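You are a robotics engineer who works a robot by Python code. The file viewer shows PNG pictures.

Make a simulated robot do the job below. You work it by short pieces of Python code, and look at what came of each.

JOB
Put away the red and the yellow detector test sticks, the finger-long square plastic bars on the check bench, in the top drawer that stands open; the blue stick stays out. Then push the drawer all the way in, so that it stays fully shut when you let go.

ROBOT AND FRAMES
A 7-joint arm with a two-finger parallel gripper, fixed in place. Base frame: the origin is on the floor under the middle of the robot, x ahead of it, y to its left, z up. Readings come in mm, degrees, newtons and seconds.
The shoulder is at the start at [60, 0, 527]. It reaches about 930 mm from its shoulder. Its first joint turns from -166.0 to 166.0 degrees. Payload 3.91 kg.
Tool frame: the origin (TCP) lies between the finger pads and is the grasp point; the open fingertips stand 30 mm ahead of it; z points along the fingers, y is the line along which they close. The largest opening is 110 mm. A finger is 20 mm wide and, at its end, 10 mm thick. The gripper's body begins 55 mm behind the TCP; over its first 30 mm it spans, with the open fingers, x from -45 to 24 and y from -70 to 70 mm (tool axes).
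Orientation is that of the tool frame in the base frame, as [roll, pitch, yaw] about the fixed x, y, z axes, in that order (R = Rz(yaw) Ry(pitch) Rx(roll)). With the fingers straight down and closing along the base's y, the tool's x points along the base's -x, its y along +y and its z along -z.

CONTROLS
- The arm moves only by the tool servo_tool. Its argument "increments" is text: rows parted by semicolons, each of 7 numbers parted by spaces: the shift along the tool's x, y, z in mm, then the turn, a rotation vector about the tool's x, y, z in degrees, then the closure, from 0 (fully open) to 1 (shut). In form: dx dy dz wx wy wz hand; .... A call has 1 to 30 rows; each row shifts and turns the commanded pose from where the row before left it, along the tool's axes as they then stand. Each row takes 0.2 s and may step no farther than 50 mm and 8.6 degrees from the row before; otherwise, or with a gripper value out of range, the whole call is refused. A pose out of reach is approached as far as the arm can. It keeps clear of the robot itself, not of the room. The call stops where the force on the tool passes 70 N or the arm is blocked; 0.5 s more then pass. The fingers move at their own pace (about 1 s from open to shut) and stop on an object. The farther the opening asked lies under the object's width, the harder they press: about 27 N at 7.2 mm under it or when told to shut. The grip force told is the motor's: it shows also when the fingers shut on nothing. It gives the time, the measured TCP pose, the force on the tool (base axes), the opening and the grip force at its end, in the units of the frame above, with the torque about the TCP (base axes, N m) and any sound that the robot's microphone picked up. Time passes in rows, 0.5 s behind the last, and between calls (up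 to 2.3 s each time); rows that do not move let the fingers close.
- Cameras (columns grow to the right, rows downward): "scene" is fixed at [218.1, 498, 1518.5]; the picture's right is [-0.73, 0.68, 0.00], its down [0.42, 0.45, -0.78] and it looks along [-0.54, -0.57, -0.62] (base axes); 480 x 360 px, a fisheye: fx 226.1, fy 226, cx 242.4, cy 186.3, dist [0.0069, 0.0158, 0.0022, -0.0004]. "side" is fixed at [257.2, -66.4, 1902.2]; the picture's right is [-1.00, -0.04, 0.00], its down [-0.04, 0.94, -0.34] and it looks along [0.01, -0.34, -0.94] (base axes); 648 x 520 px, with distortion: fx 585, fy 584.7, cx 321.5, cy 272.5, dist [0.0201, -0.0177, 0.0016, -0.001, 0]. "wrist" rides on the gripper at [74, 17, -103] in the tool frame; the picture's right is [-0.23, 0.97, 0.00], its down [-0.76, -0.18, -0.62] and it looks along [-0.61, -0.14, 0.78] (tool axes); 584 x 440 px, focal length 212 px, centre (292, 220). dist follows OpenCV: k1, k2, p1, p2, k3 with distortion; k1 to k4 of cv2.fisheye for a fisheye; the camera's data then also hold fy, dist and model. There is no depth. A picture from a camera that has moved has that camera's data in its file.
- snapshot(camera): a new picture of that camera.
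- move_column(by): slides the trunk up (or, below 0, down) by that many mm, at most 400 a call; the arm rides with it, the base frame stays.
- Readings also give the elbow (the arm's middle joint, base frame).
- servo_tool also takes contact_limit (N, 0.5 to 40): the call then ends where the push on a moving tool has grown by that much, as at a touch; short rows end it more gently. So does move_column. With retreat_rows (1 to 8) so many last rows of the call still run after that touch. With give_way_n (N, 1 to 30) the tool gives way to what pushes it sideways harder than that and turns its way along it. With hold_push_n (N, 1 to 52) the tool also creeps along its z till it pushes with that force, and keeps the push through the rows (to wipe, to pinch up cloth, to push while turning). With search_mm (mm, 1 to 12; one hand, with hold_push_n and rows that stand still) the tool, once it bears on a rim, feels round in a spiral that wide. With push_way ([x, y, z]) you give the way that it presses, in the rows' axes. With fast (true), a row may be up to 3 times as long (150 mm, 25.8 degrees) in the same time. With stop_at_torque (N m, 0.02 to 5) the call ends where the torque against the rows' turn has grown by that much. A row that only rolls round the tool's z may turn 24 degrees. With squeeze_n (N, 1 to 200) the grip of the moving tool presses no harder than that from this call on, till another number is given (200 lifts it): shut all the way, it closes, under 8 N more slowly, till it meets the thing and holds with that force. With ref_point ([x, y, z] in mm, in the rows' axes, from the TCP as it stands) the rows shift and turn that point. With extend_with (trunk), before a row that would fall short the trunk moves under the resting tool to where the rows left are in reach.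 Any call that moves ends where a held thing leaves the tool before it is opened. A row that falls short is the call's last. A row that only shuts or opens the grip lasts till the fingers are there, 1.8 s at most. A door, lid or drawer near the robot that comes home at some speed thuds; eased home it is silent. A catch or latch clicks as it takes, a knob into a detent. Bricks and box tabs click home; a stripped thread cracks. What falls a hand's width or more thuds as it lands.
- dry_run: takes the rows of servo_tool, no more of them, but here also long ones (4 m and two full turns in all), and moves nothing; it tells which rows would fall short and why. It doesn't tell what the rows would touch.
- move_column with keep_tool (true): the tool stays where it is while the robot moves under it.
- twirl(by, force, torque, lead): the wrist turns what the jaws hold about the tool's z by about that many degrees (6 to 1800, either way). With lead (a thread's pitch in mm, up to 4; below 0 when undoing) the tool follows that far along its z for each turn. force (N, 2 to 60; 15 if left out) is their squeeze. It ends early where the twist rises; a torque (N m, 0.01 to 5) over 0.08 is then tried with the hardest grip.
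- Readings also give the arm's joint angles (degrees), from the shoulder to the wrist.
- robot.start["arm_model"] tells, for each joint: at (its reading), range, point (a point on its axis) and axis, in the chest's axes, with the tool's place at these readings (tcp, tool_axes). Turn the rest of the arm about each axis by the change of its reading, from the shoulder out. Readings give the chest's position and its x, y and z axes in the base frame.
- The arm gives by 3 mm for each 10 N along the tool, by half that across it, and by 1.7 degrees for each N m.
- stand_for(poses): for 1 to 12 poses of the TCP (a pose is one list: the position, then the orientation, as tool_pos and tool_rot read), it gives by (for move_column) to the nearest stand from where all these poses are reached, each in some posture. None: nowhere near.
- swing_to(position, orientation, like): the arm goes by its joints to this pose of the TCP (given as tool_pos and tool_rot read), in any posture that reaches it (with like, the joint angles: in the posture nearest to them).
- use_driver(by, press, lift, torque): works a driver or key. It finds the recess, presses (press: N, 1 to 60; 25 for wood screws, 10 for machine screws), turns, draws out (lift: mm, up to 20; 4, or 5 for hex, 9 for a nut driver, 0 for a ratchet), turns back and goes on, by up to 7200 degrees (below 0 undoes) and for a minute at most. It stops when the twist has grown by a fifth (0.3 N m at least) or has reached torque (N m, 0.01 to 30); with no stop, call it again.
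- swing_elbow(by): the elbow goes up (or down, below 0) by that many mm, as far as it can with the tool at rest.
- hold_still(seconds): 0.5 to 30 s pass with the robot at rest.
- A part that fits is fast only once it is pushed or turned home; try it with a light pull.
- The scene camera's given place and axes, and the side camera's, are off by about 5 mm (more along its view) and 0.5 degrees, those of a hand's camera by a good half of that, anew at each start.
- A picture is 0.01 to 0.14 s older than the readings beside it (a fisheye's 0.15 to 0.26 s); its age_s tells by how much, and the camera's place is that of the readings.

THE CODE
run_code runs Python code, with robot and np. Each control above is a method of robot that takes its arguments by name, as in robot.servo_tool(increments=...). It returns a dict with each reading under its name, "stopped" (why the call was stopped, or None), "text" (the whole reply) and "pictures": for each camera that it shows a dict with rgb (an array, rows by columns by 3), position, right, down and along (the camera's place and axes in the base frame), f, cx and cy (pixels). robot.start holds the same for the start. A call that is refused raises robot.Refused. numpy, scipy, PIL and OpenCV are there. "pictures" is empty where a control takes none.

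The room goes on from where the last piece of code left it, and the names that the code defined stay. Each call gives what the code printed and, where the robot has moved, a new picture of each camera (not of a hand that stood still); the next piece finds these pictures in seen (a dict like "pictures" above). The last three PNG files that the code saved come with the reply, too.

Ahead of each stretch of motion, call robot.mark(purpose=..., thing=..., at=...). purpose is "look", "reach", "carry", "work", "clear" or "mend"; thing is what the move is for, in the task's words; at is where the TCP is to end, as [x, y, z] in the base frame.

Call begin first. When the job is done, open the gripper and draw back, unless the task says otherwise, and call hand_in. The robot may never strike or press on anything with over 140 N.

Request:
begin()

```text
The code runs in /workdir/runs/start0.
clock: 0.0
tool_pos: [338.0, 12.2, 830.9]
tool_rot: [180.0, 0.0, 180.0]
force: [0.2, -0.3, -0.2]
ft_torque: [0.01, 0.01, 0.0]
gripper_width: 109.9
grip_force: 0.1
joint angles: [32.5, -14.1, 24.7, 85.7, 6.1, 107.1, -6.7]
elbow: [19.0, 45.4, 900.7]
trunk travel left (down, up): [-82.0, 108.0]
chest position: [-0.1, 0.2, 527.2]
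chest axes: [[1.0, 0.0, -0.0004], [0.0, 1.0, -0.0013], [0.0004, 0.0013, 1.0]]
at 0 s; pictures: scene, wrist, side
```

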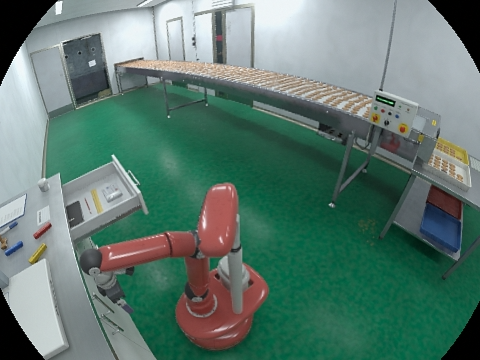

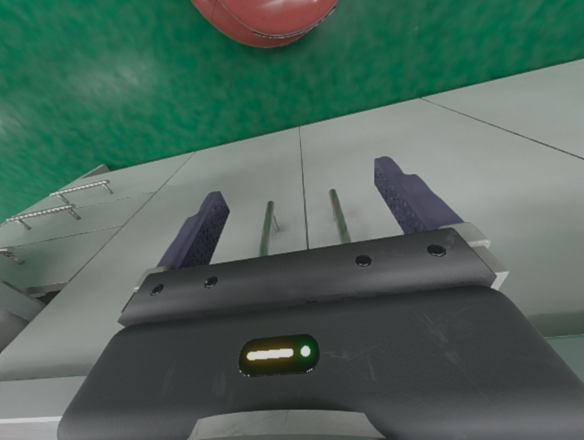

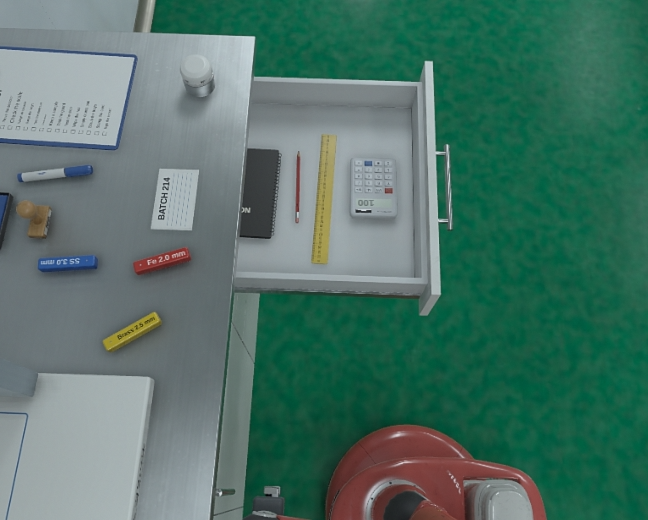

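```python
import numpy as np, cv2
from PIL import Image
s=robot.start
print(s.keys())
for k,v in s.items():
    if k not in('pictures',): print(k,v)
for c,p in s['pictures'].items():
    print(c,{k:(v if k!='rgb' else v.shape) for k,v in p.items()})
P=s['pictures']
def up(rgb,box,sc,name):
    x0,y0,x1,y1=box
    im=cv2.resize(np.ascontiguousarray(rgb[y0:y1,x0:x1]),None,fx=sc,fy=sc,interpolation=cv2.INTER_CUBIC)
    Image.fromarray(im).save(name)
up(P['side']['rgb'],(0,0,648,520),2,'side.png')
up(P['scene']['rgb'],(0,130,280,360),4,'scene.png')
```

```text
dict_keys(['stopped', 'text', 'clock', 'tool_pos', 'tool_rot', 'force', 'ft_torque', 'gripper_width', 'grip_force', 'joint angles', 'elbow', 'trunk travel left (down, up)', 'chest position', 'chest axes', 'pictures', 'arm_model'])
stopped None
text clock: 0.0
tool_pos: [338.0, 12.2, 830.9]
tool_rot: [180.0, 0.0, 180.0]
force: [0.2, -0.3, -0.2]
ft_torque: [0.01, 0.01, 0.0]
gripper_width: 109.9
grip_force: 0.1
joint angles: [32.5, -14.1, 24.7, 85.7, 6.1, 107.1, -6.7]
elbow: [19.0, 45.4, 900.7]
trunk travel left (down, up): [-82.0, 108.0]
chest position: [-0.1, 0.2, 527.2]
chest axes: [[1.0, 0.0, -0.0004], [0.0, 1.0, -0.0013], [0.0004, 0.0013, 1.0]]
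clock 0.0
tool_pos [338.0, 12.2, 830.9]
tool_rot [180.0, 0.0, 180.0]
force [0.2, -0.3, -0.2]
ft_torque [0.01, 0.01, 0.0]
gripper_width 109.9
grip_force 0.1
joint angles [32.5, -14.1, 24.7, 85.7, 6.1, 107.1, -6.7]
elbow [19.0, 45.4, 900.7]
trunk travel left (down, up) [-82.0, 108.0]
chest position [-0.1, 0.2, 527.2]
chest axes [[1.0, 0.0, -0.0004], [0.0, 1.0, -0.0013], [0.0004, 0.0013, 1.0]]
arm_model {'at': [32.49, -14.06, 24.66, 85.67, 6.09, 107.05, -6.72], 'range': [[-164.0, 164.0], [-84.0, 118.0], [-147.0, 147.0], [2.0, 147.0], [-164.0, 164.0], [-115.0, 115.0], [-172.0, 172.0]], 'point': [[59.9, -0.5, -167.3], [59.8, -0.7, 0.2], [36.7, 13.8, 109.2], [19.7, 43.0, 371.9], [114.1, 35.9, 440.5], [337.3, 9.7, 509.5], [337.3, 9.8, 439.5]], 'axis': [[0.0004, 0.0013, -1.0], [0.5371, 0.8435, 0.0013], [-0.2053, 0.1292, 0.9701], [0.1468, 0.9841, -0.1], [0.9494, -0.1118, 0.2936], [0.1165, 0.9932, 0.0015], [0.0005, 0.0014, -1.0]], 'slides': [False, False, False, False, False, False, False], 'tcp': [337.4, 10.0, 304.5], 'tool_axes': [[-1.0, -0.0006, -0.0005], [-0.0006, 1.0, 0.0014], [0.0005, 0.0014, -1.0]]}
scene {'position': array([ 218.1,  498. , 1518.5]), 'right': array([-0.7297,  0.6837,  0.    ]), 'down': array([ 0.4243,  0.4529, -0.7841]), 'along': array([-0.5361, -0.5722, -0.6206]), 'f': 226.1, 'cx': 242.4, 'cy': 186.3, 'fy': 226.0, 'dist': array([ 0.0069,  0.0158,  0.0022, -0.0004]), 'model': 'fisheye', 'age_s': 0.216, 'rgb': (360, 480, 3)}
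wrist {'position': array([262.3,  30. , 931.9]), 'right': array([ 0.2268,  0.9739, -0.0025]), 'down': array([ 0.7622, -0.1759,  0.6229]), 'along': array([ 0.6063, -0.1433, -0.7822]), 'f': 212.1, 'cx': 292.0, 'cy': 220.0, 'age_s': 0.017, 'rgb': (440, 584, 3)}
side {'position': array([ 257.2,  -66.4, 1902.2]), 'right': array([-0.9991, -0.0416,  0.    ]), 'down': array([-0.0391,  0.9395, -0.3402]), 'along': array([ 0.0141, -0.3399, -0.9403]), 'f': 585.0, 'cx': 321.5, 'cy': 272.5, 'fy': 584.7, 'dist': array([ 0.0201, -0.0177,  0.0016, -0.001 ,  0.    ]), 'model': 'radial', 'age_s': 0.107, 'rgb': (520, 648, 3)}
at 0 s; pictures: side.png, scene.png
```

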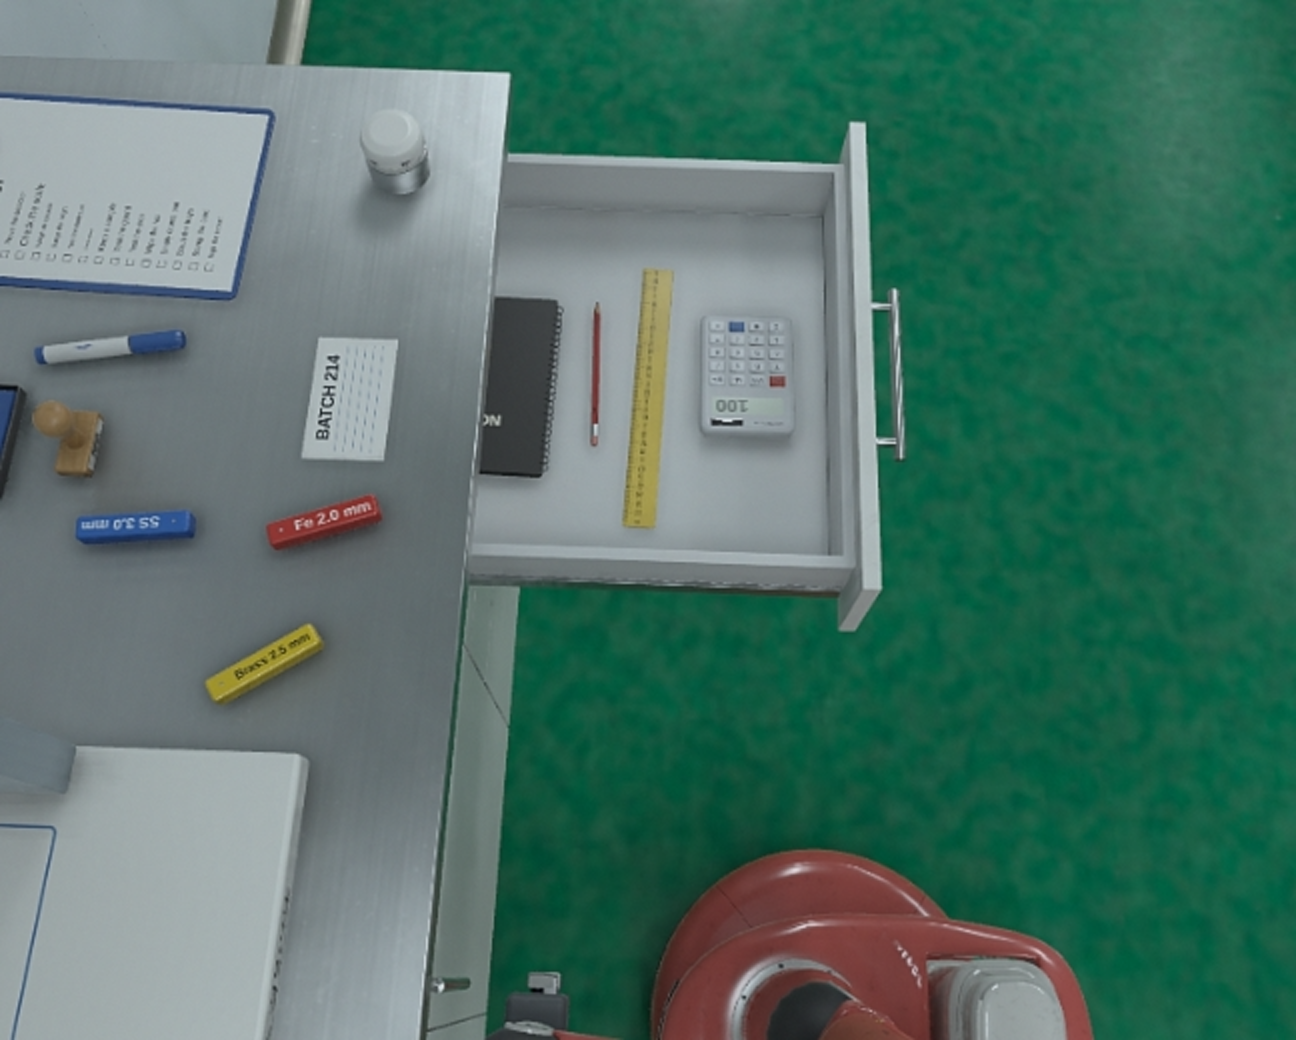

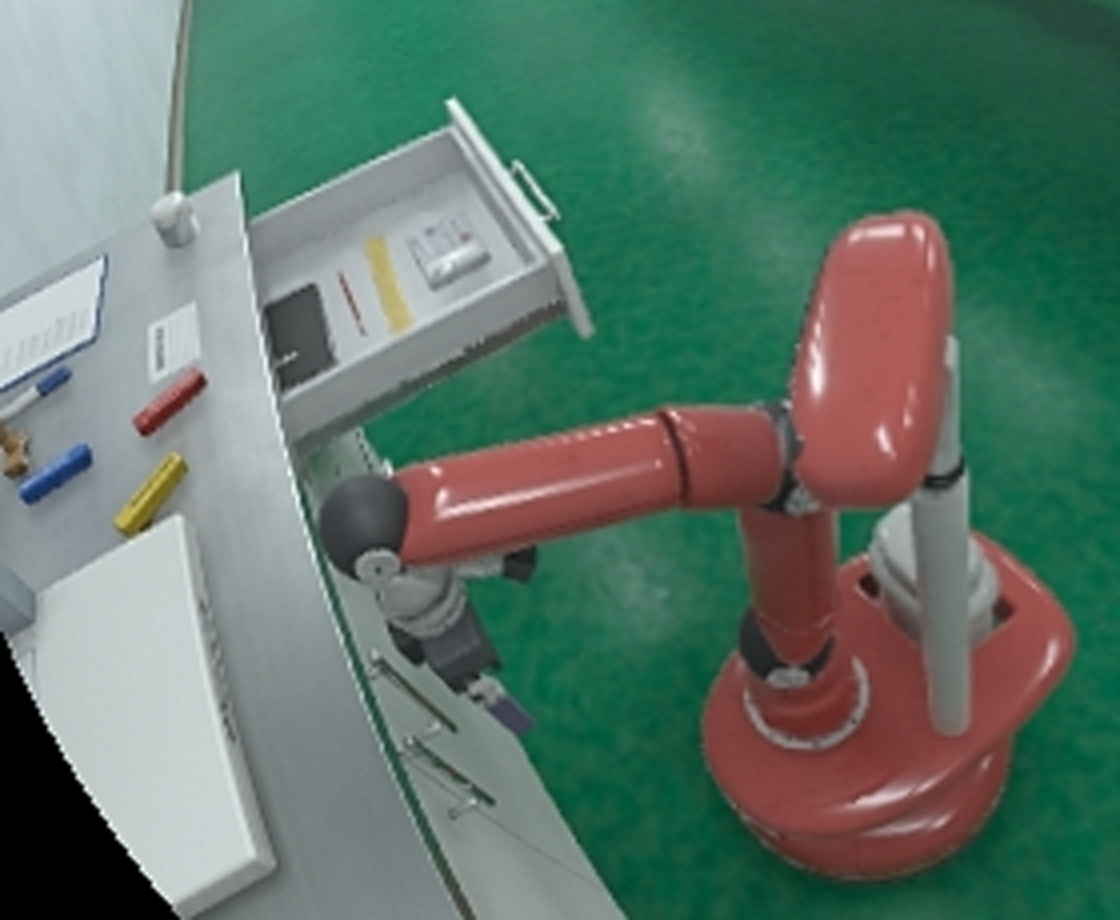

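```python
from scipy.spatial.transform import Rotation as Rot, Slerp
def Kof(p): return np.array([[p['f'],0,p['cx']],[0,p.get('fy',p['f']),p['cy']],[0,0,1.]])
def Rof(p): return np.stack([p['right'],p['down'],p['along']],1)
def ray(p,uv):
    a=np.array(uv,float).reshape(1,1,2)
    if p.get('model')=='fisheye': n=cv2.fisheye.undistortPoints(a,Kof(p),np.array(p['dist'],float)).ravel()
    elif p.get('model')=='radial': n=cv2.undistortPoints(a,Kof(p),np.array(p['dist'],float)).ravel()
    else: n=np.array([(uv[0]-p['cx'])/p['f'],(uv[1]-p['cy'])/p['f']])
    d=Rof(p)@np.array([n[0],n[1],1]); return np.array(p['position'],float),d/np.linalg.norm(d)
def proj(p,X):
    X=np.array(X,float).reshape(-1,3); c=(X-p['position'])@Rof(p)
    z=np.zeros(3)
    if p.get('model')=='fisheye': u=cv2.fisheye.projectPoints(c.reshape(-1,1,3),z,z,Kof(p),np.array(p['dist'],float))[0]
    else: u=cv2.projectPoints(c.reshape(-1,1,3),z,z,Kof(p),np.array(p.get('dist',np.zeros(5)),float))[0]
    return u.reshape(-1,2)
def onz(p,uv,z):
    o,d=ray(p,uv); return o+d*(z-o[2])/d[2]
def tri(*obs):
    A=np.zeros((3,3));b=np.zeros(3);rs=[]
    for p,uv in obs:
        o,d=ray(p,uv);M=np.eye(3)-np.outer(d,d);A+=M;b+=M@o;rs.append((o,M))
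    X=np.linalg.solve(A,b); return X.round(1),[round(float(np.linalg.norm(M@(X-o))),1) for o,M in rs]
S=lambda u,v:(P['side'],((u+.5)/2-.5,(v+.5)/2-.5))
C=lambda u,v:(P['scene'],((u+.5)/4-.5,(v+.5)/4-.5+130))
np.set_printoptions(suppress=True,precision=2)
for n,a,b in [('bench corner',S(510,73),C(238,171)),
 ('front far top',S(857,123),C(451,99)),
 ('front near top',S(871,588),C(556,252)),
 ('front near bottom',S(848,630),C(588,334)),
 ('card1',S(398,340),C(194,302)),('card2',S(319,338),C(148,326)),('card3',S(302,458),C(150,385)),
 ('clip',S(274,111),C(107,255)),('clip2',S(236,298),C(98,341)),
 ('red',S(324,518),C(169,399)),('yel',S(264,660),C(149,491)),('blue',S(135,523),C(55,470)),
 ('ruler far',S(658,269),C(374,238)),
 ('pencil tip',S(597,302),C(340,272)),('pencil end',S(595,445),C(364,334)),
 ('calc red',S(777,381),C(467,236)),
 ('handle far',S(894,290),C(516,163)),('handle near',S(901,459),C(557,217)),
 ('scale corner',S(306,757),C(180,514)),
 ('inner far top',S(838,170),C(452,129)),
 ]:
    print(n,*tri(a,b))
av={}
for c in ('side','scene'):
    L=[robot.snapshot(camera=c)['pictures'][c]['rgb'].astype(float) for i in range(4)]
    av[c]=np.mean(L,0).clip(0,255).astype(np.uint8)
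up(av['side'],(90,230,210,370),8,'a.png')
up(av['side'],(220,50,470,330),4,'b.png')
up(av['scene'],(0,200,80,280),12,'c.png')
```

```text
bench corner [ 429.8 -958.4  899.6] [6.5, 6.5]
front far top [  54.  -939.6  863.3] [7.3, 7.3]
front near top [  56.3 -407.6  866.8] [3.5, 3.5]
front near bottom [  54.6 -406.4  727.9] [3.8, 3.8]
card1 [ 515.1 -628.   905.9] [2.6, 2.6]
card2 [ 588.6 -625.4  908.9] [4.3, 4.3]
card3 [ 588.3 -499.7  907.4] [3.6, 3.6]
clip [ 671.5 -894.3  903.8] [5.9, 5.9]
clip2 [ 677.5 -670.7  901.2] [5.0, 5.0]
red [ 556.8 -437.2  917.7] [3.7, 3.7]
yel [ 590.7 -303.8  920.1] [2.7, 2.7]
blue [ 723.5 -425.2  919.3] [4.2, 4.2]
ruler far [ 264.2 -815.1  758.4] [7.5, 7.5]
pencil tip [ 332.7 -768.6  759.1] [5.9, 5.9]
pencil end [ 326.9 -591.6  760.6] [4.0, 4.0]
calc red [ 132.  -667.4  777.8] [6.2, 6.2]
handle far [   6.  -778.   790.4] [5.6, 5.6]
handle near [   9.4 -569.   803.6] [4.2, 4.2]
scale corner [ 539.5 -218.3  943.2] [0.6, 0.6]
inner far top [  71.4 -904.   829.1] [5.8, 5.8]
at 0 s; pictures: a.png, b.png, c.png
```

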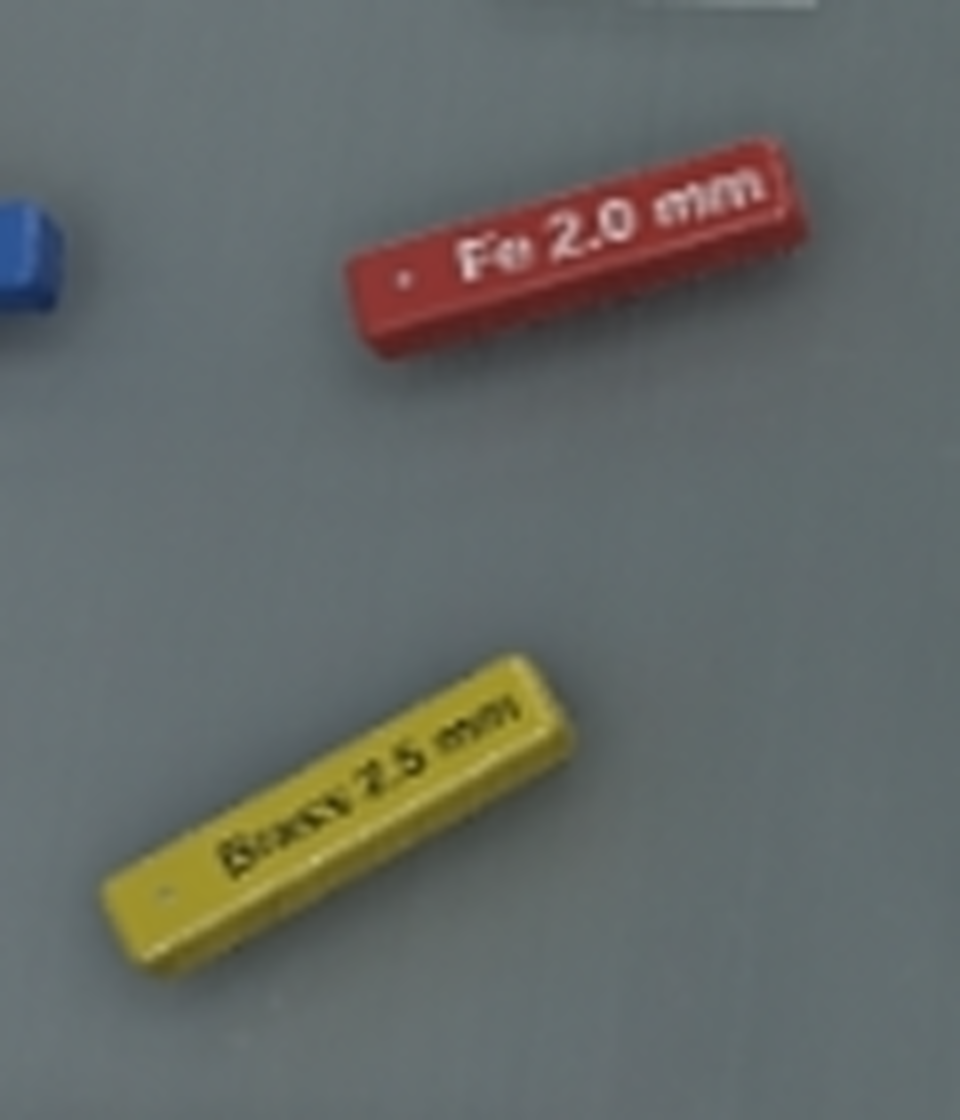

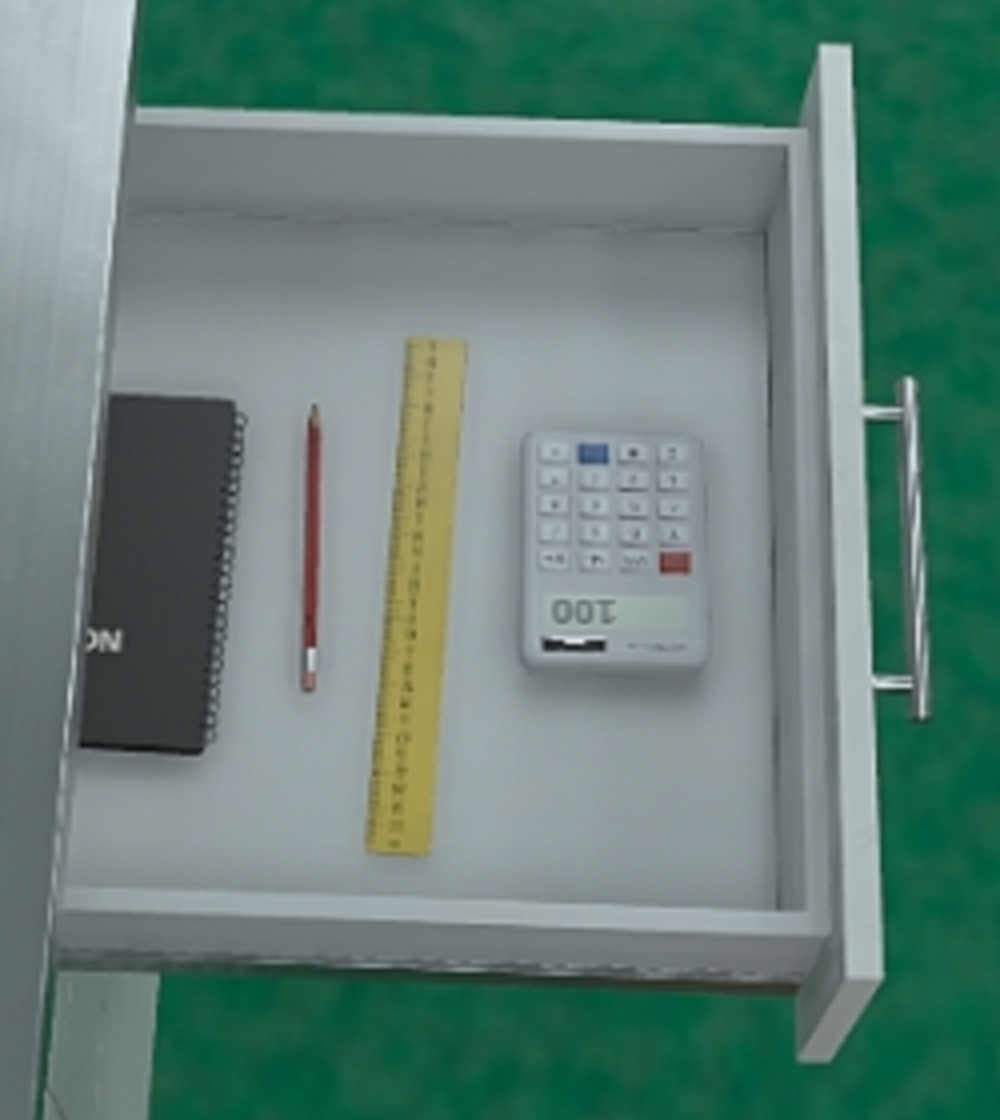

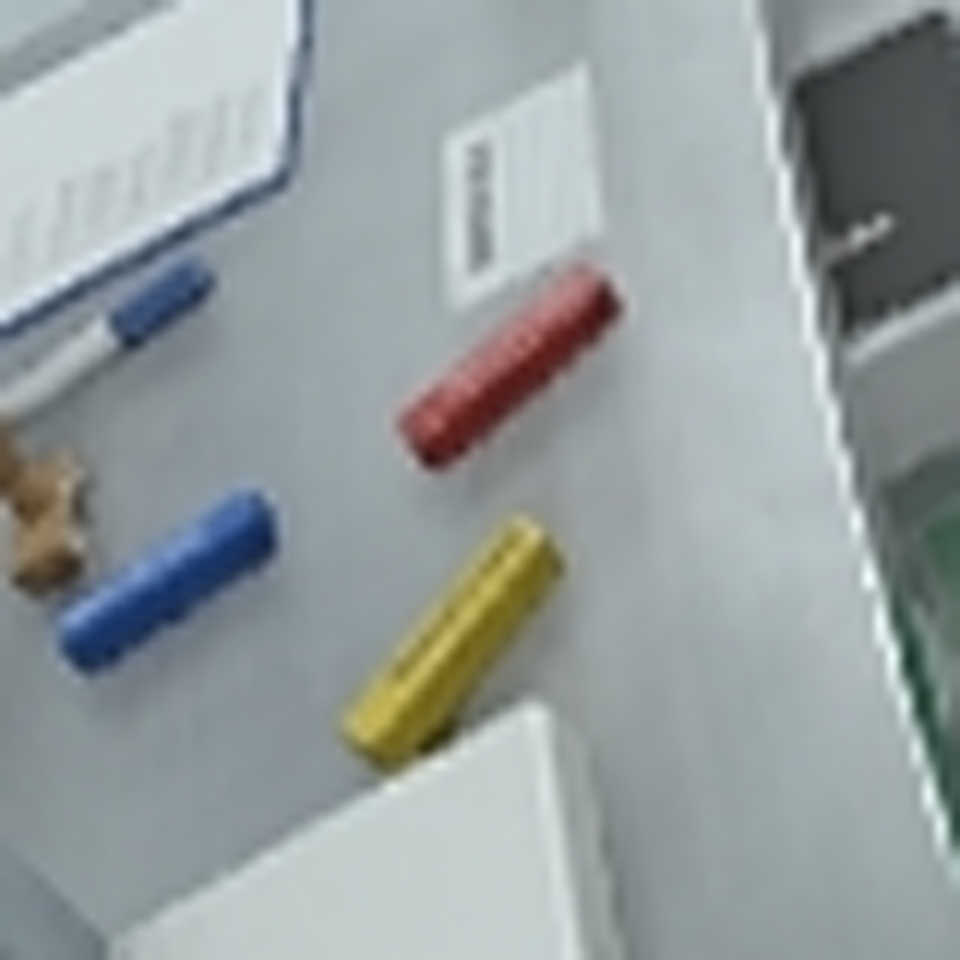

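```python
sd=P['side']
A=lambda u,v:((u+.5)/8-.5+90,(v+.5)/8-.5+230)
B=lambda u,v:((u+.5)/4-.5+220,(v+.5)/4-.5+50)
for n,cs in [('red',[(343,262),(775,135),(797,215),(366,343)]),('yel',[(98,888),(520,650),(566,725),(141,968)])]:
    X=np.array([onz(sd,A(*c),921) for c in cs]); d=(X[0]+X[3]-X[1]-X[2])/2
    print(n,X.mean(0),np.linalg.norm(d),np.degrees(np.arctan2(d[1],d[0])),np.linalg.norm(X[0]-X[3]))
for n,c,z in [('floor far front',(765,234),755),('floor far back',(125,212),755),('floor near front',(778,908),755),
  ('wall near inner top front',(808,912),830),('wall near inner top back',(70,888),830),('wall near outer',(828,935),830),('far inner top',(788,146),830),
  ('calc',(522,668),765),('calc',(705,672),765),('calc',(705,434),775),('calc',(524,432),775),
  ('ruler',(366,853),757),('ruler',(430,856),757),('ruler',(468,341),757),('ruler',(407,338),757),
  ('book',(205,752),765),('book',(238,401),765),
  ('front',(820,44),865),('front',(851,44),865),('front',(847,977),865),('front',(883,978),865),
  ('bench edge',(137,0),900),('bench edge',(43,1050),900),('handle',(908,380),797),('handle',(921,716),797)]:
    print(n,onz(sd,B(*c),z))
for uv,z in [((422,1036),900),((268,1036),945),((306,757),945),((75,748),945),((68,790),945),((0,715),1100)]:
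    print(uv,onz(sd,S(*uv)[1],z))
print(robot.stand_for(poses=[[557,-437,933,180,0,-163],[590,-304,933,180,0,-150],[557,-437,1030,180,0,-163],[170,-520,790,180,0,180],[170,-520,790,180,0,90],[400,-672,800,180,0,180]]))
```

```text
red [ 560.74 -434.34  921.  ] 98.47052204309931 20.505057948437543 20.60578648481833
yel [ 593.86 -302.06  921.  ] 99.6531360530016 34.355986645542444 20.687054082679573
floor far front [  83.97 -895.36  755.  ]
floor far back [ 456.01 -894.83  755.  ]
floor near front [  81.52 -480.04  755.  ]
wall near inner top front [  78.48 -451.55  830.  ]
wall near inner top back [ 437.62 -448.99  830.  ]
wall near outer [  69.02 -440.13  830.  ]
far inner top [  82.07 -899.07  830.  ]
calc [ 218.28 -607.27  765.  ]
calc [ 120.38 -609.    765.  ]
calc [ 121.35 -748.89  775.  ]
calc [ 221.07 -745.99  775.  ]
ruler [ 296.97 -500.89  757.  ]
ruler [ 263.43 -500.61  757.  ]
ruler [ 253.77 -814.77  757.  ]
ruler [ 288.52 -815.3   757.  ]
book [ 384.35 -551.37  765.  ]
book [ 380.99 -765.13  765.  ]
front [  69.59 -939.07  865.  ]
front [  52.81 -939.76  865.  ]
front [  66.76 -407.63  865.  ]
front [  50.06 -407.85  865.  ]
bench edge [ 435.35 -922.83  900.  ]
bench edge [ 430.82 -347.16  900.  ]
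handle [  13.4  -773.87  797.  ]
handle [  12.92 -573.34  797.  ]
(422, 1036) [429.24 -11.14 900.  ]
(268, 1036) [536.96  -9.25 945.  ]
(306, 757) [ 538.38 -218.11  945.  ]
(75, 748) [ 726.71 -218.23  945.  ]
(68, 790) [ 725.23 -184.49  945.  ]
(0, 715) [ 706.75 -214.25 1100.  ]
{'stopped': None, 'text': 'by: None', 'by': None, 'pictures': {}}
at 0 s; pictures: scene, wrist, side
```

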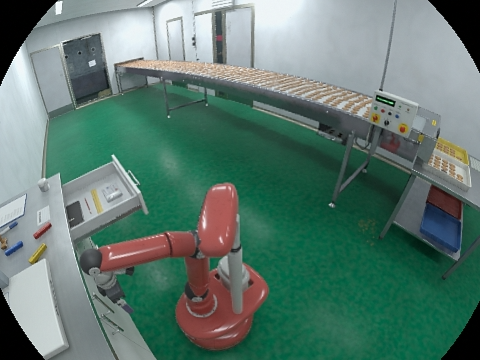

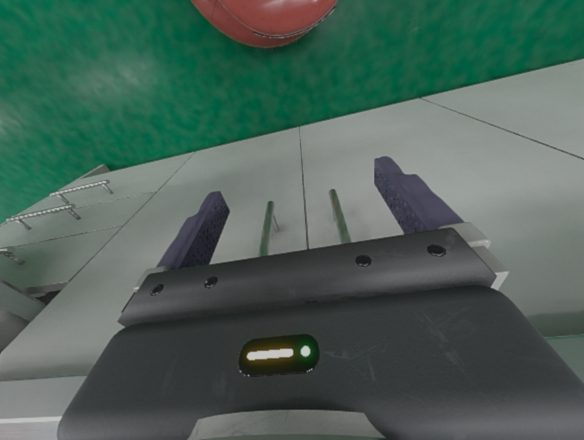

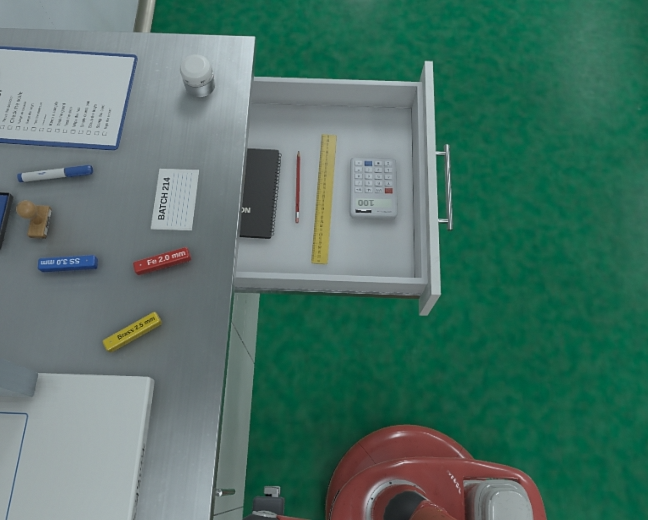

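```python
for ps in [[561,-434,933,180,0,-159.5],[594,-302,933,180,0,-145.6],[561,-434,980,180,0,-159.5],[561,-434,1030,180,0,-159.5],[594,-302,1000,180,0,-145.6],[170,-520,790,180,0,180],[170,-520,790,180,0,90],[400,-672,800,180,0,180]]:
    print(ps,robot.stand_for(poses=[ps])['by'])
am=robot.start['arm_model']
q0=np.array(am['at']);rng=np.array(am['range']);pts=np.array(am['point']);axs=np.array(am['axis'])
def fk(q,ch=527.2,all=False):
    T=np.eye(4);J=[]
    for i in range(7):
        J.append((T@np.r_[pts[i],1])[:3]+[0,0,ch])
        R=Rot.from_rotvec(axs[i]/np.linalg.norm(axs[i])*np.radians(q[i]-q0[i])).as_matrix()
        M=np.eye(4);M[:3,:3]=R;M[:3,3]=pts[i]-R@pts[i];T=T@M
    p=(T@np.r_[am['tcp'],1])[:3]+[0,0,ch];R=T[:3,:3]@np.array(am['tool_axes']).T
    return (p,R,np.array(J)) if all else (p,R)
from scipy.optimize import least_squares
def E(r): return Rot.from_euler('xyz',r,degrees=True)
def ik(p,R,q,ch):
    def f(x):
        a,b=fk(x,ch);return np.r_[a-p,Rot.from_matrix(b@R.as_matrix().T).as_rotvec()*300,0.02*(x-q)]
    r=least_squares(f,np.clip(q,rng[:,0]+.01,rng[:,1]-.01),bounds=(rng[:,0],rng[:,1]));return r.x,np.linalg.norm(r.fun[:6])
print(fk(q0,all=True))
for ch in (527,580,635):
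  for ps in [[561,-434,933,180,0,-159.5],[594,-302,933,180,0,-145.6],[561,-434,980,180,0,-159.5],[594,-302,1000,180,0,-145.6],[170,-520,790,180,0,180],[170,-520,790,180,0,90]]:
    print(ch,ps,*ik(ps[:3],E(ps[3:]),q0,ch))
```

```text
[561, -434, 933, 180, 0, -159.5] None
[594, -302, 933, 180, 0, -145.6] None
[561, -434, 980, 180, 0, -159.5] None
[561, -434, 1030, 180, 0, -159.5] None
[594, -302, 1000, 180, 0, -145.6] None
[170, -520, 790, 180, 0, 180] 100.0
[170, -520, 790, 180, 0, 90] 100.0
[400, -672, 800, 180, 0, 180] None
(array([337.4,  10. , 831.7]), array([[-1., -0.,  0.],
       [-0.,  1.,  0.],
       [-0.,  0., -1.]]), array([[  59.9,   -0.5,  359.9],
       [  59.8,   -0.7,  527.4],
       [  36.7,   13.8,  636.4],
       [  19.7,   43. ,  899.1],
       [ 114.1,   35.9,  967.7],
       [ 337.3,    9.7, 1036.7],
       [ 337.3,    9.8,  966.7]]))
527 [561, -434, 933, 180, 0, -159.5] [ 41.38  39.43   4.18  12.07  -3.63 113.35 -60.88] 155.1760771691134
527 [594, -302, 933, 180, 0, -145.6] [ 29.29  35.46  -0.29  16.47   0.12 115.   -63.84] 126.14862981492799
527 [561, -434, 980, 180, 0, -159.5] [ 41.11  36.94   2.24  12.08  -1.97 112.93 -61.09] 184.22890702506623
527 [594, -302, 1000, 180, 0, -145.6] [ 29.25  32.47  -0.44  15.28   0.23 115.   -63.86] 169.6066029816645
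527 [170, -520, 790, 180, 0, 180] [ 82.81  31.22  12.02  36.63  -6.76 112.49 -75.09] 0.025053163076724866
527 [170, -520, 790, 180, 0, 90] [ 77.6   30.95  -0.98  36.66   0.5  112.32  11.76] 0.02526962193679256
580 [561, -434, 933, 180, 0, -159.5] [ 41.37  42.42   4.27  12.08  -3.75 113.41 -60.87] 123.94078928726047
580 [594, -302, 933, 180, 0, -145.6] [ 29.31  38.26  -0.24  16.99   0.09 115.   -63.84] 93.43080661200638
580 [561, -434, 980, 180, 0, -159.5] [ 41.27  39.76   3.44  12.08  -3.01 113.37 -60.96] 151.5548224398337
580 [594, -302, 1000, 180, 0, -145.6] [ 29.29  34.79  -0.31  16.26   0.14 115.   -63.85] 135.045258755655
580 [170, -520, 790, 180, 0, 180] [ 83.05  25.68   8.96  55.11  -3.97  99.39 -75.61] 0.01124315701273382
580 [170, -520, 790, 180, 0, 90] [75.16 25.55 -5.01 55.12  2.15 99.33 10.67] 0.009635670012158398
635 [561, -434, 933, 180, 0, -159.5] [ 41.26  45.73   3.59  12.08  -3.19 113.04 -60.94] 93.47877392697794
635 [594, -302, 933, 180, 0, -145.6] [ 29.34  41.66  -0.13  16.94   0.02 115.   -63.83] 61.262738405901146
635 [561, -434, 980, 180, 0, -159.5] [ 41.31  42.88   3.88  12.08  -3.41 113.38 -60.91] 119.38021391616815
635 [594, -302, 1000, 180, 0, -145.6] [ 29.31  37.59  -0.26  16.91   0.1  115.   -63.84] 100.69937872792835
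635 [170, -520, 790, 180, 0, 180] [ 82.64  23.63   7.18  67.45  -2.91  89.02 -76.  ] 0.008831868788237341
635 [170, -520, 790, 180, 0, 90] [73.56 23.61 -6.89 67.46  2.72 89.01 10.09] 0.0049900438873426356
at 0 s; pictures: scene, wrist, side
```

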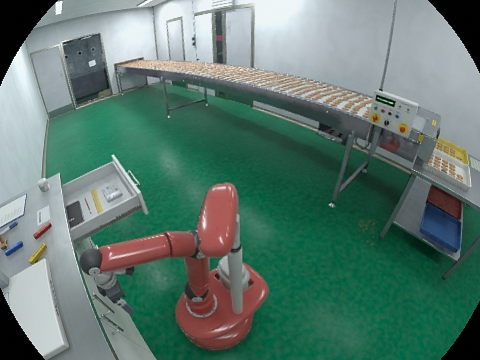

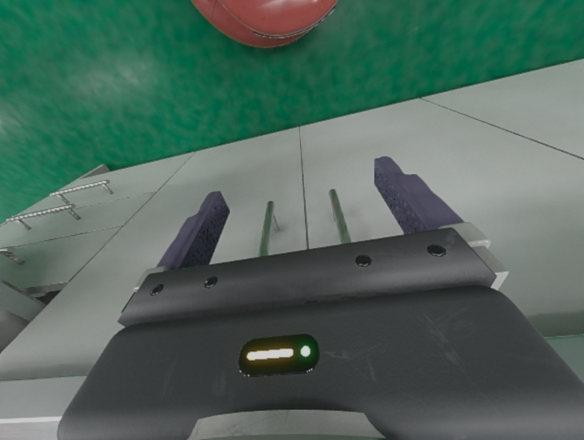

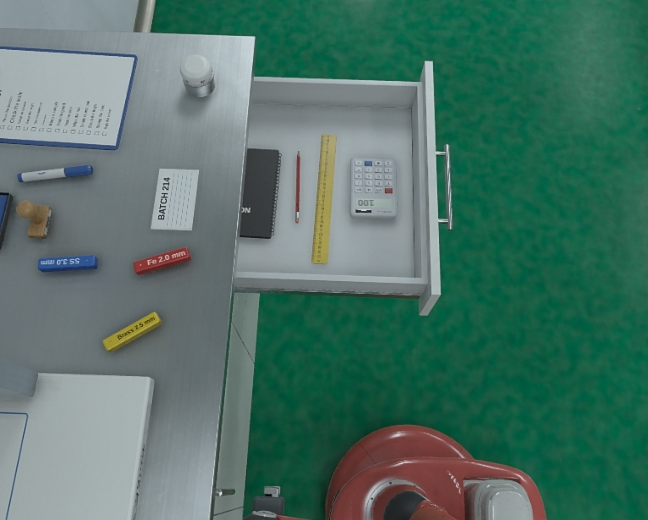

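```python
def Rg(axis_deg,tilt):
    # closing line along the stick, hand leaning toward the robot by tilt
    return E([180,0,axis_deg+90])*Rot.from_euler('y',-tilt,degrees=True)
def grasp_pose(c,axis_deg,tilt,zb,clear=3,u0=6):
    R=Rg(axis_deg,tilt);z=R.as_matrix()[:,2];a=np.radians(axis_deg);u=np.array([np.sin(a),-np.cos(a),0])
    tip=np.array([c[0],c[1],zb+clear+10*np.sin(np.radians(tilt))])+u0*u
    return tip-30*z,R
from scipy.interpolate import CubicSpline,PchipInterpolator
def path(wps,n=None,vmax=42,wmax=7.5,ease=(True,True)):
    Pp=np.array([w[0] for w in wps],float);R0=wps[0][1]
    rv=np.array([(R0.inv()*w[1]).as_rotvec() for w in wps])
    d=[max(np.linalg.norm(Pp[i+1]-Pp[i])/vmax,np.degrees((wps[i][1].inv()*wps[i+1][1]).magnitude())/wmax) for i in range(len(wps)-1)]
    t=np.r_[0,np.cumsum(d)];fp=PchipInterpolator(t,Pp);fr=PchipInterpolator(t,rv)
    if n is None:n=int(np.ceil(t[-1]*1.05+3))
    v=np.ones(n);k=min(3,n//2)
    for i in range(k):
        if ease[0]:v[i]=(i+1)/(k+1)
        if ease[1]:v[-1-i]=(i+1)/(k+1)
    s=np.cumsum(v)/v.sum()*t[-1]
    return [(fp(x),R0*Rot.from_rotvec(fr(x))) for x in s]
def rows(start,poses,hand):
    p,R=start;out=[];h=np.broadcast_to(hand,len(poses))
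    for (q,Q),g in zip(poses,h):
        d=R.inv().apply(q-p);w=np.degrees((R.inv()*Q).as_rotvec())
        assert np.linalg.norm(d)<=50 and np.linalg.norm(w)<=8.6,(d,w)
        out.append(' '.join('%.3f'%x for x in (*d,*w,g)));p,R=q,Q
    assert len(out)<=30,len(out)
    return '; '.join(out)
def cur(r): return np.array(r['tool_pos'],float),E(r['tool_rot'])
def box(x,y,z,n=5): return np.array([[a,b,c] for a in np.linspace(*x,n) for b in np.linspace(*y,2*n) for c in np.linspace(*z,n)])
parts={'fing':np.r_[box((-10,10),(50,68),(-55,30)),box((-10,10),(-68,-50),(-55,30))],'body':box((-45,24),(-70,70),(-85,-55)),'back':box((-60,45),(-60,60),(-200,-85)),'cam':box((54,96),(-5,40),(-130,-88))}
obst={'bench':((429,1100),(-960,700),(0,902)),'scale':((536,900),(-220,200),(0,947)),'col':((700,900),(-230,200),(0,1200)),'yel':((548,640),(-340,-265),(0,922)),
 'near':((67,440),(-452,-438),(730,832)),'front':((50,69),(-940,-406),(725,867)),'frontin':((67,82),(-900,-440),(730,832)),'calc':((118,222),(-750,-606),(750,780))}
def clearance(p,R):
    out=[]
    for pn,pp in parts.items():
        X=R.apply(pp)+p
        for on,b in obst.items():
            b=np.array(b);dd=np.linalg.norm(np.maximum(0,np.maximum(b[:,0]-X,X-b[:,1])),axis=1).min();out.append((round(float(dd)),pn,on))
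    return sorted(out)[:3]
def check(poses,q,ch):
    for p,R in poses:
        q,e=ik(p,R,np.array(q,float),ch);print(p.round(0),q.round(0),round(e,1),clearance(p,R))
    return q
gr,Rr=grasp_pose((560.7,-434.3),20.5,42,901);print(gr,Rr.as_matrix())
pre=gr-70*Rr.as_matrix()[:,2]
st=(np.array([338,12.2,830.9+105]),E([180,0,180]))
sl=Slerp([0,1],Rot.concatenate([st[1],Rr]))
pa=path([st,(np.array([415,-160,992.]),sl(0.5)),(pre,Rr)])
q=check(pa+[(gr,Rr)],q0,632)
gy,Ry=grasp_pose((593.9,-302.1),34.4,32,901)
check([(gy,Ry),(gy-50*Ry.as_matrix()[:,2])],q,632)
pl=[grasp_pose((180,-565),0,13,757,u0=2),grasp_pose((180,-520),0,13,757,u0=2)]
check(pl,q,632)
L=lambda p,R:[*map(float,p),*map(float,R.as_euler('xyz',degrees=True))]
for x in [(gr,Rr),(pre,Rr),(gy,Ry),*pl]: print(robot.stand_for(poses=[L(*x)])['by'])
```

```text
[ 555.77 -421.12  932.99] [[-0.26  0.94  0.23]
 [ 0.7   0.35 -0.63]
 [-0.67  0.   -0.74]]
[341.   5. 940.] [ 33. -14.  25.  85.   5. 107.  -6.] 0.0 [(76, 'fing', 'bench'), (102, 'body', 'bench'), (126, 'back', 'bench')]
[346.  -9. 947.] [ 34. -13.  24.  83.   4. 106.  -4.] 0.0 [(67, 'fing', 'bench'), (106, 'body', 'bench'), (133, 'back', 'bench')]
[355. -31. 958.] [ 35. -12.  24.  81.   2. 105.  -3.] 0.0 [(55, 'fing', 'bench'), (113, 'body', 'bench'), (143, 'back', 'bench')]
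[368. -61. 971.] [ 37. -10.  23.  77.  -1. 103.   0.] 0.0 [(46, 'fing', 'bench'), (124, 'body', 'bench'), (136, 'fing', 'scale')]
[382. -92. 981.] [ 39.  -8.  22.  74.  -4. 101.   4.] 0.0 [(46, 'fing', 'bench'), (115, 'fing', 'scale'), (130, 'body', 'bench')]
[ 397. -123.  989.] [40. -6. 22. 71. -7. 99.  7.] 0.0 [(48, 'fing', 'bench'), (93, 'fing', 'scale'), (127, 'body', 'scale')]
[ 412. -155.  992.] [ 41.  -3.  22.  69. -10.  95.  11.] 0.0 [(51, 'fing', 'bench'), (72, 'fing', 'scale'), (120, 'body', 'scale')]
[ 429. -187.  992.] [ 41.  -0.  21.  67. -14.  92.  15.] 0.0 [(51, 'fing', 'bench'), (51, 'fing', 'scale'), (113, 'body', 'scale')]
[ 447. -220.  992.] [ 41.   3.  21.  65. -17.  89.  20.] 0.0 [(31, 'fing', 'scale'), (52, 'fing', 'bench'), (91, 'fing', 'yel')]
[ 465. -254.  991.] [ 41.   7.  20.  61. -21.  86.  24.] 0.0 [(16, 'fing', 'scale'), (53, 'fing', 'bench'), (57, 'fing', 'yel')]
[ 485. -289.  990.] [ 40.  11.  18.  57. -25.  85.  29.] 0.0 [(34, 'fing', 'yel'), (39, 'fing', 'scale'), (53, 'fing', 'bench')]
[ 506. -324.  989.] [ 38.  17.  17.  50. -29.  83.  33.] 0.0 [(34, 'fing', 'yel'), (54, 'fing', 'bench'), (72, 'body', 'scale')]
[ 523. -350.  987.] [ 37.  22.  15.  44. -32.  83.  36.] 0.0 [(34, 'fing', 'yel'), (54, 'cam', 'scale'), (54, 'fing', 'bench')]
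[ 534. -368.  986.] [ 36.  26.  14.  39. -34.  84.  37.] 0.0 [(37, 'fing', 'yel'), (45, 'cam', 'scale'), (54, 'fing', 'bench')]
[ 539. -377.  985.] [ 35.  28.  14.  35. -34.  84.  37.] 0.0 [(42, 'fing', 'yel'), (45, 'cam', 'scale'), (54, 'fing', 'bench')]
[ 556. -421.  933.] [ 39.  30.  14.  41. -33.  76.  39.] 0.0 [(2, 'fing', 'bench'), (12, 'cam', 'yel'), (32, 'cam', 'bench')]
[ 588. -294.  935.] [ 33.  27.  20.  43. -28.  85.  34.] 0.0 [(0, 'fing', 'yel'), (2, 'fing', 'bench'), (11, 'cam', 'scale')]
Traceback (most recent call last):
  File "code5", line 53, in <module>
    check([(gy,Ry),(gy-50*Ry.as_matrix()[:,2])],q,632)
    ~~~~~^^^^^^^^^^^^^^^^^^^^^^^^^^^^^^^^^^^^^^^^^^^^^
  File "code5", line 43, in check
    for p,R in poses:
        ^^^
ValueError: too many values to unpack (expected 2)
at 0 s; pictures: none, as the robot has not moved
```

```python
pa=path([st,(np.array([392,-175,998.]),sl(0.5)),(pre+[0,0,2],Rr)])
q=check(pa+[(gr,Rr)],q0,632)
check([(gy,Ry),(gy-50*Ry.as_matrix()[:,2],Ry)],q,632)
pl=[grasp_pose((180,-565),0,13,757,u0=2),grasp_pose((180,-520),0,13,757,u0=2)]
check(pl,q,632)
L=lambda p,R:[*map(float,p),*map(float,R.as_euler('xyz',degrees=True))]
for x in [(gr,Rr),(pre,Rr),(gy,Ry),*pl]: print(robot.stand_for(poses=[L(*x)])['by'])
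up(av['scene'],(75,240,150,320),12,'c.png')
print((proj(P['scene'],[P['wrist']['position'],[338,12,831],[338,72,801],[338,-48,801]])-[75,240]+.5)*12)
```

```text
[339.   4. 940.] [ 33. -14.  24.  85.   5. 107.  -6.] 0.0 [(78, 'fing', 'bench'), (103, 'body', 'bench'), (127, 'back', 'bench')]
[341. -13. 948.] [ 34. -14.  23.  84.   4. 106.  -6.] 0.0 [(73, 'fing', 'bench'), (109, 'body', 'bench'), (135, 'back', 'bench')]
[346. -38. 960.] [ 36. -13.  22.  81.   2. 106.  -4.] 0.0 [(65, 'fing', 'bench'), (118, 'body', 'bench'), (147, 'back', 'bench')]
[354. -71. 975.] [ 38. -12.  21.  78.  -0. 104.  -2.] 0.0 [(58, 'fing', 'bench'), (130, 'body', 'bench'), (150, 'fing', 'scale')]
[ 365. -104.  986.] [ 40. -10.  20.  75.  -3. 102.   0.] 0.0 [(57, 'fing', 'bench'), (132, 'fing', 'scale'), (139, 'body', 'bench')]
[ 377. -137.  994.] [41. -7. 19. 72. -5. 99.  3.] 0.0 [(58, 'fing', 'bench'), (114, 'fing', 'scale'), (140, 'body', 'bench')]
[ 390. -170.  998.] [42. -5. 18. 70. -8. 96.  6.] 0.0 [(57, 'fing', 'bench'), (95, 'fing', 'scale'), (135, 'body', 'bench')]
[ 405. -202.  998.] [ 43.  -3.  18.  68. -11.  92.  11.] 0.0 [(57, 'fing', 'bench'), (76, 'fing', 'scale'), (129, 'body', 'bench')]
[ 423. -235.  998.] [ 43.   1.  18.  66. -14.  89.  15.] 0.0 [(55, 'fing', 'scale'), (58, 'fing', 'bench'), (98, 'fing', 'yel')]
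[ 444. -267.  997.] [ 43.   5.  17.  62. -19.  86.  21.] 0.0 [(40, 'fing', 'scale'), (58, 'fing', 'bench'), (65, 'fing', 'yel')]
[ 469. -298.  996.] [ 41.  10.  16.  57. -23.  84.  26.] 0.0 [(43, 'fing', 'yel'), (51, 'fing', 'scale'), (58, 'fing', 'bench')]
[ 496. -330.  993.] [ 39.  16.  15.  51. -27.  83.  31.] 0.0 [(38, 'fing', 'yel'), (58, 'fing', 'bench'), (78, 'body', 'scale')]
[ 517. -354.  990.] [ 37.  21.  14.  44. -31.  83.  35.] 0.0 [(37, 'fing', 'yel'), (57, 'fing', 'bench'), (60, 'cam', 'scale')]
[ 532. -369.  988.] [ 35.  26.  12.  38. -32.  84.  36.] 0.0 [(40, 'fing', 'yel'), (48, 'cam', 'scale'), (57, 'fing', 'bench')]
[ 539. -377.  987.] [ 35.  28.  12.  34. -33.  85.  37.] 0.0 [(44, 'fing', 'yel'), (47, 'cam', 'scale'), (56, 'fing', 'bench')]
[ 556. -421.  933.] [ 38.  30.  12.  41. -32.  76.  38.] 0.0 [(2, 'fing', 'bench'), (12, 'cam', 'yel'), (32, 'cam', 'bench')]
[ 588. -294.  935.] [ 32.  27.  18.  43. -27.  85.  34.] 0.0 [(0, 'fing', 'yel'), (2, 'fing', 'bench'), (11, 'cam', 'scale')]
[ 573. -272.  977.] [ 29.  28.  18.  33. -28.  93.  32.] 0.0 [(20, 'fing', 'scale'), (27, 'fing', 'yel'), (44, 'fing', 'bench')]
[ 180. -560.  791.] [79. 23.  4. 69. -5. 76. 15.] 0.0 [(24, 'cam', 'near'), (29, 'body', 'frontin'), (29, 'fing', 'calc')]
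[ 180. -515.  791.] [79. 15.  4. 80. -5. 73. 16.] 0.0 [(29, 'body', 'frontin'), (29, 'body', 'near'), (30, 'fing', 'frontin')]
None
None
None
100.0
100.0
[[648.58 395.82]
 [541.42 659.13]
 [666.71 857.75]
 [508.57 558.04]]
at 0 s; pictures: scene, wrist, side, c.png
```

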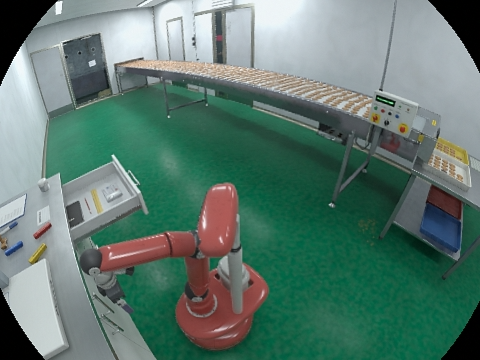

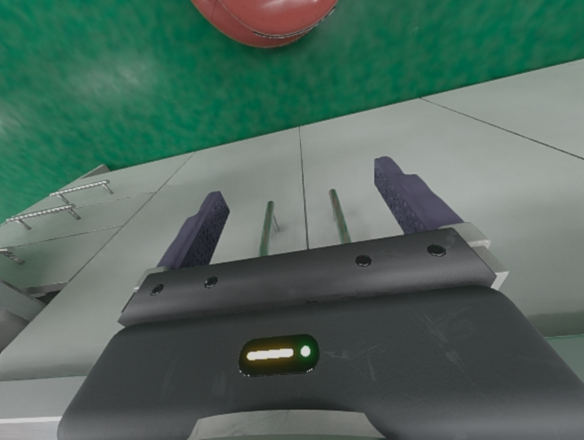

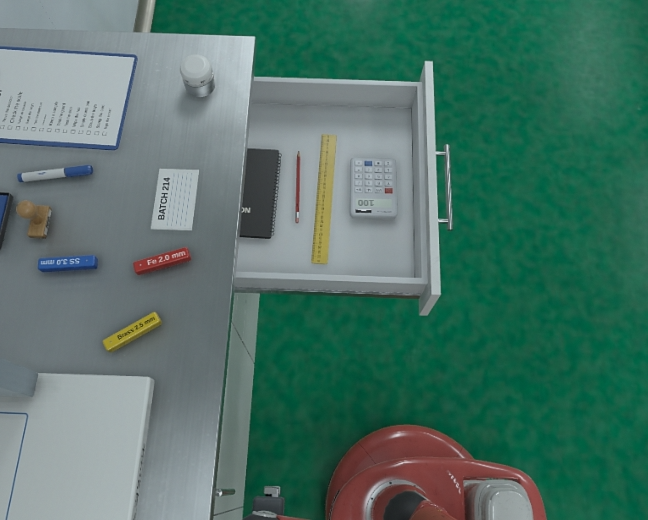

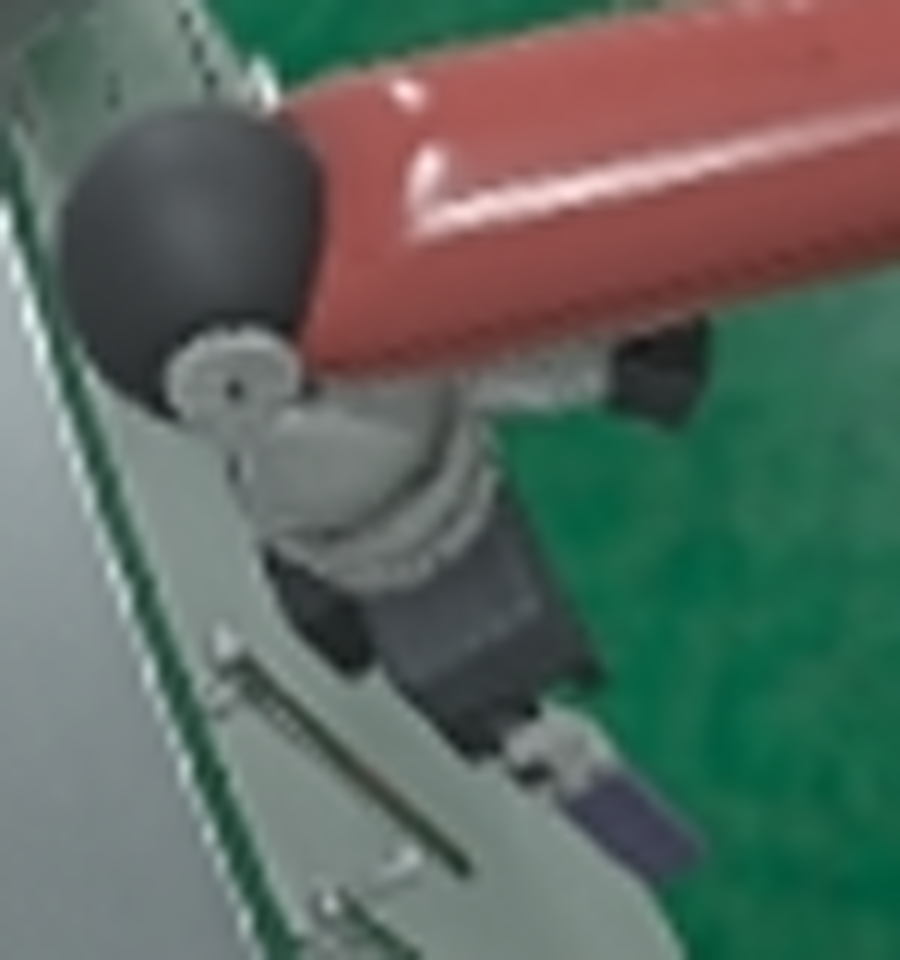

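```python
r=robot.dry_run(increments=rows(st,pa+path([(pre+[0,0,2],Rr),(gr,Rr)]),0));print(r['text'])
def longrow(a,b):
    d=a[1].inv().apply(b[0]-a[0]);w=np.degrees((a[1].inv()*b[1]).as_rotvec());return ' '.join('%.2f'%x for x in (*d,*w,0))
s0=cur(robot.start)
for x in [(gr,Rr),(gy,Ry),pl[0]]:
    print(robot.dry_run(increments=longrow(s0,x))['text'])
    print(robot.dry_run(increments=longrow(st,x))['text'])
for t in (42,48,55,62,70):
    print(t,robot.stand_for(poses=[L(*grasp_pose((560.7,-434.3),20.5,t,901))])['by'],robot.stand_for(poses=[L(*grasp_pose((593.9,-302.1),34.4,t-10,901))])['by'])
print(robot.stand_for(poses=[L(*s0)]))
```

```text
every row is in reach
would fall short: row 1 (row 1: the arm is stretched; short by 88.0 mm and 14.0 degrees; the last pose is in reach with the trunk moved by 100.0 mm; with extend_with the robot looks for a place from which the rows are in reach)
every row is in reach
would fall short: row 1 (row 1: the arm is stretched; short by 87.0 mm and 14.0 degrees; the last pose is in reach with the trunk moved by 100.0 mm; with extend_with the robot looks for a place from which the rows are in reach)
every row is in reach
every row is in reach
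every row is in reach
42 None None
48 100.0 100.0
55 100.0 100.0
62 100.0 100.0
70 100.0 100.0
{'stopped': None, 'text': 'by: 0.0', 'by': 0.0, 'pictures': {}}
at 0 s; pictures: scene, wrist, side
```

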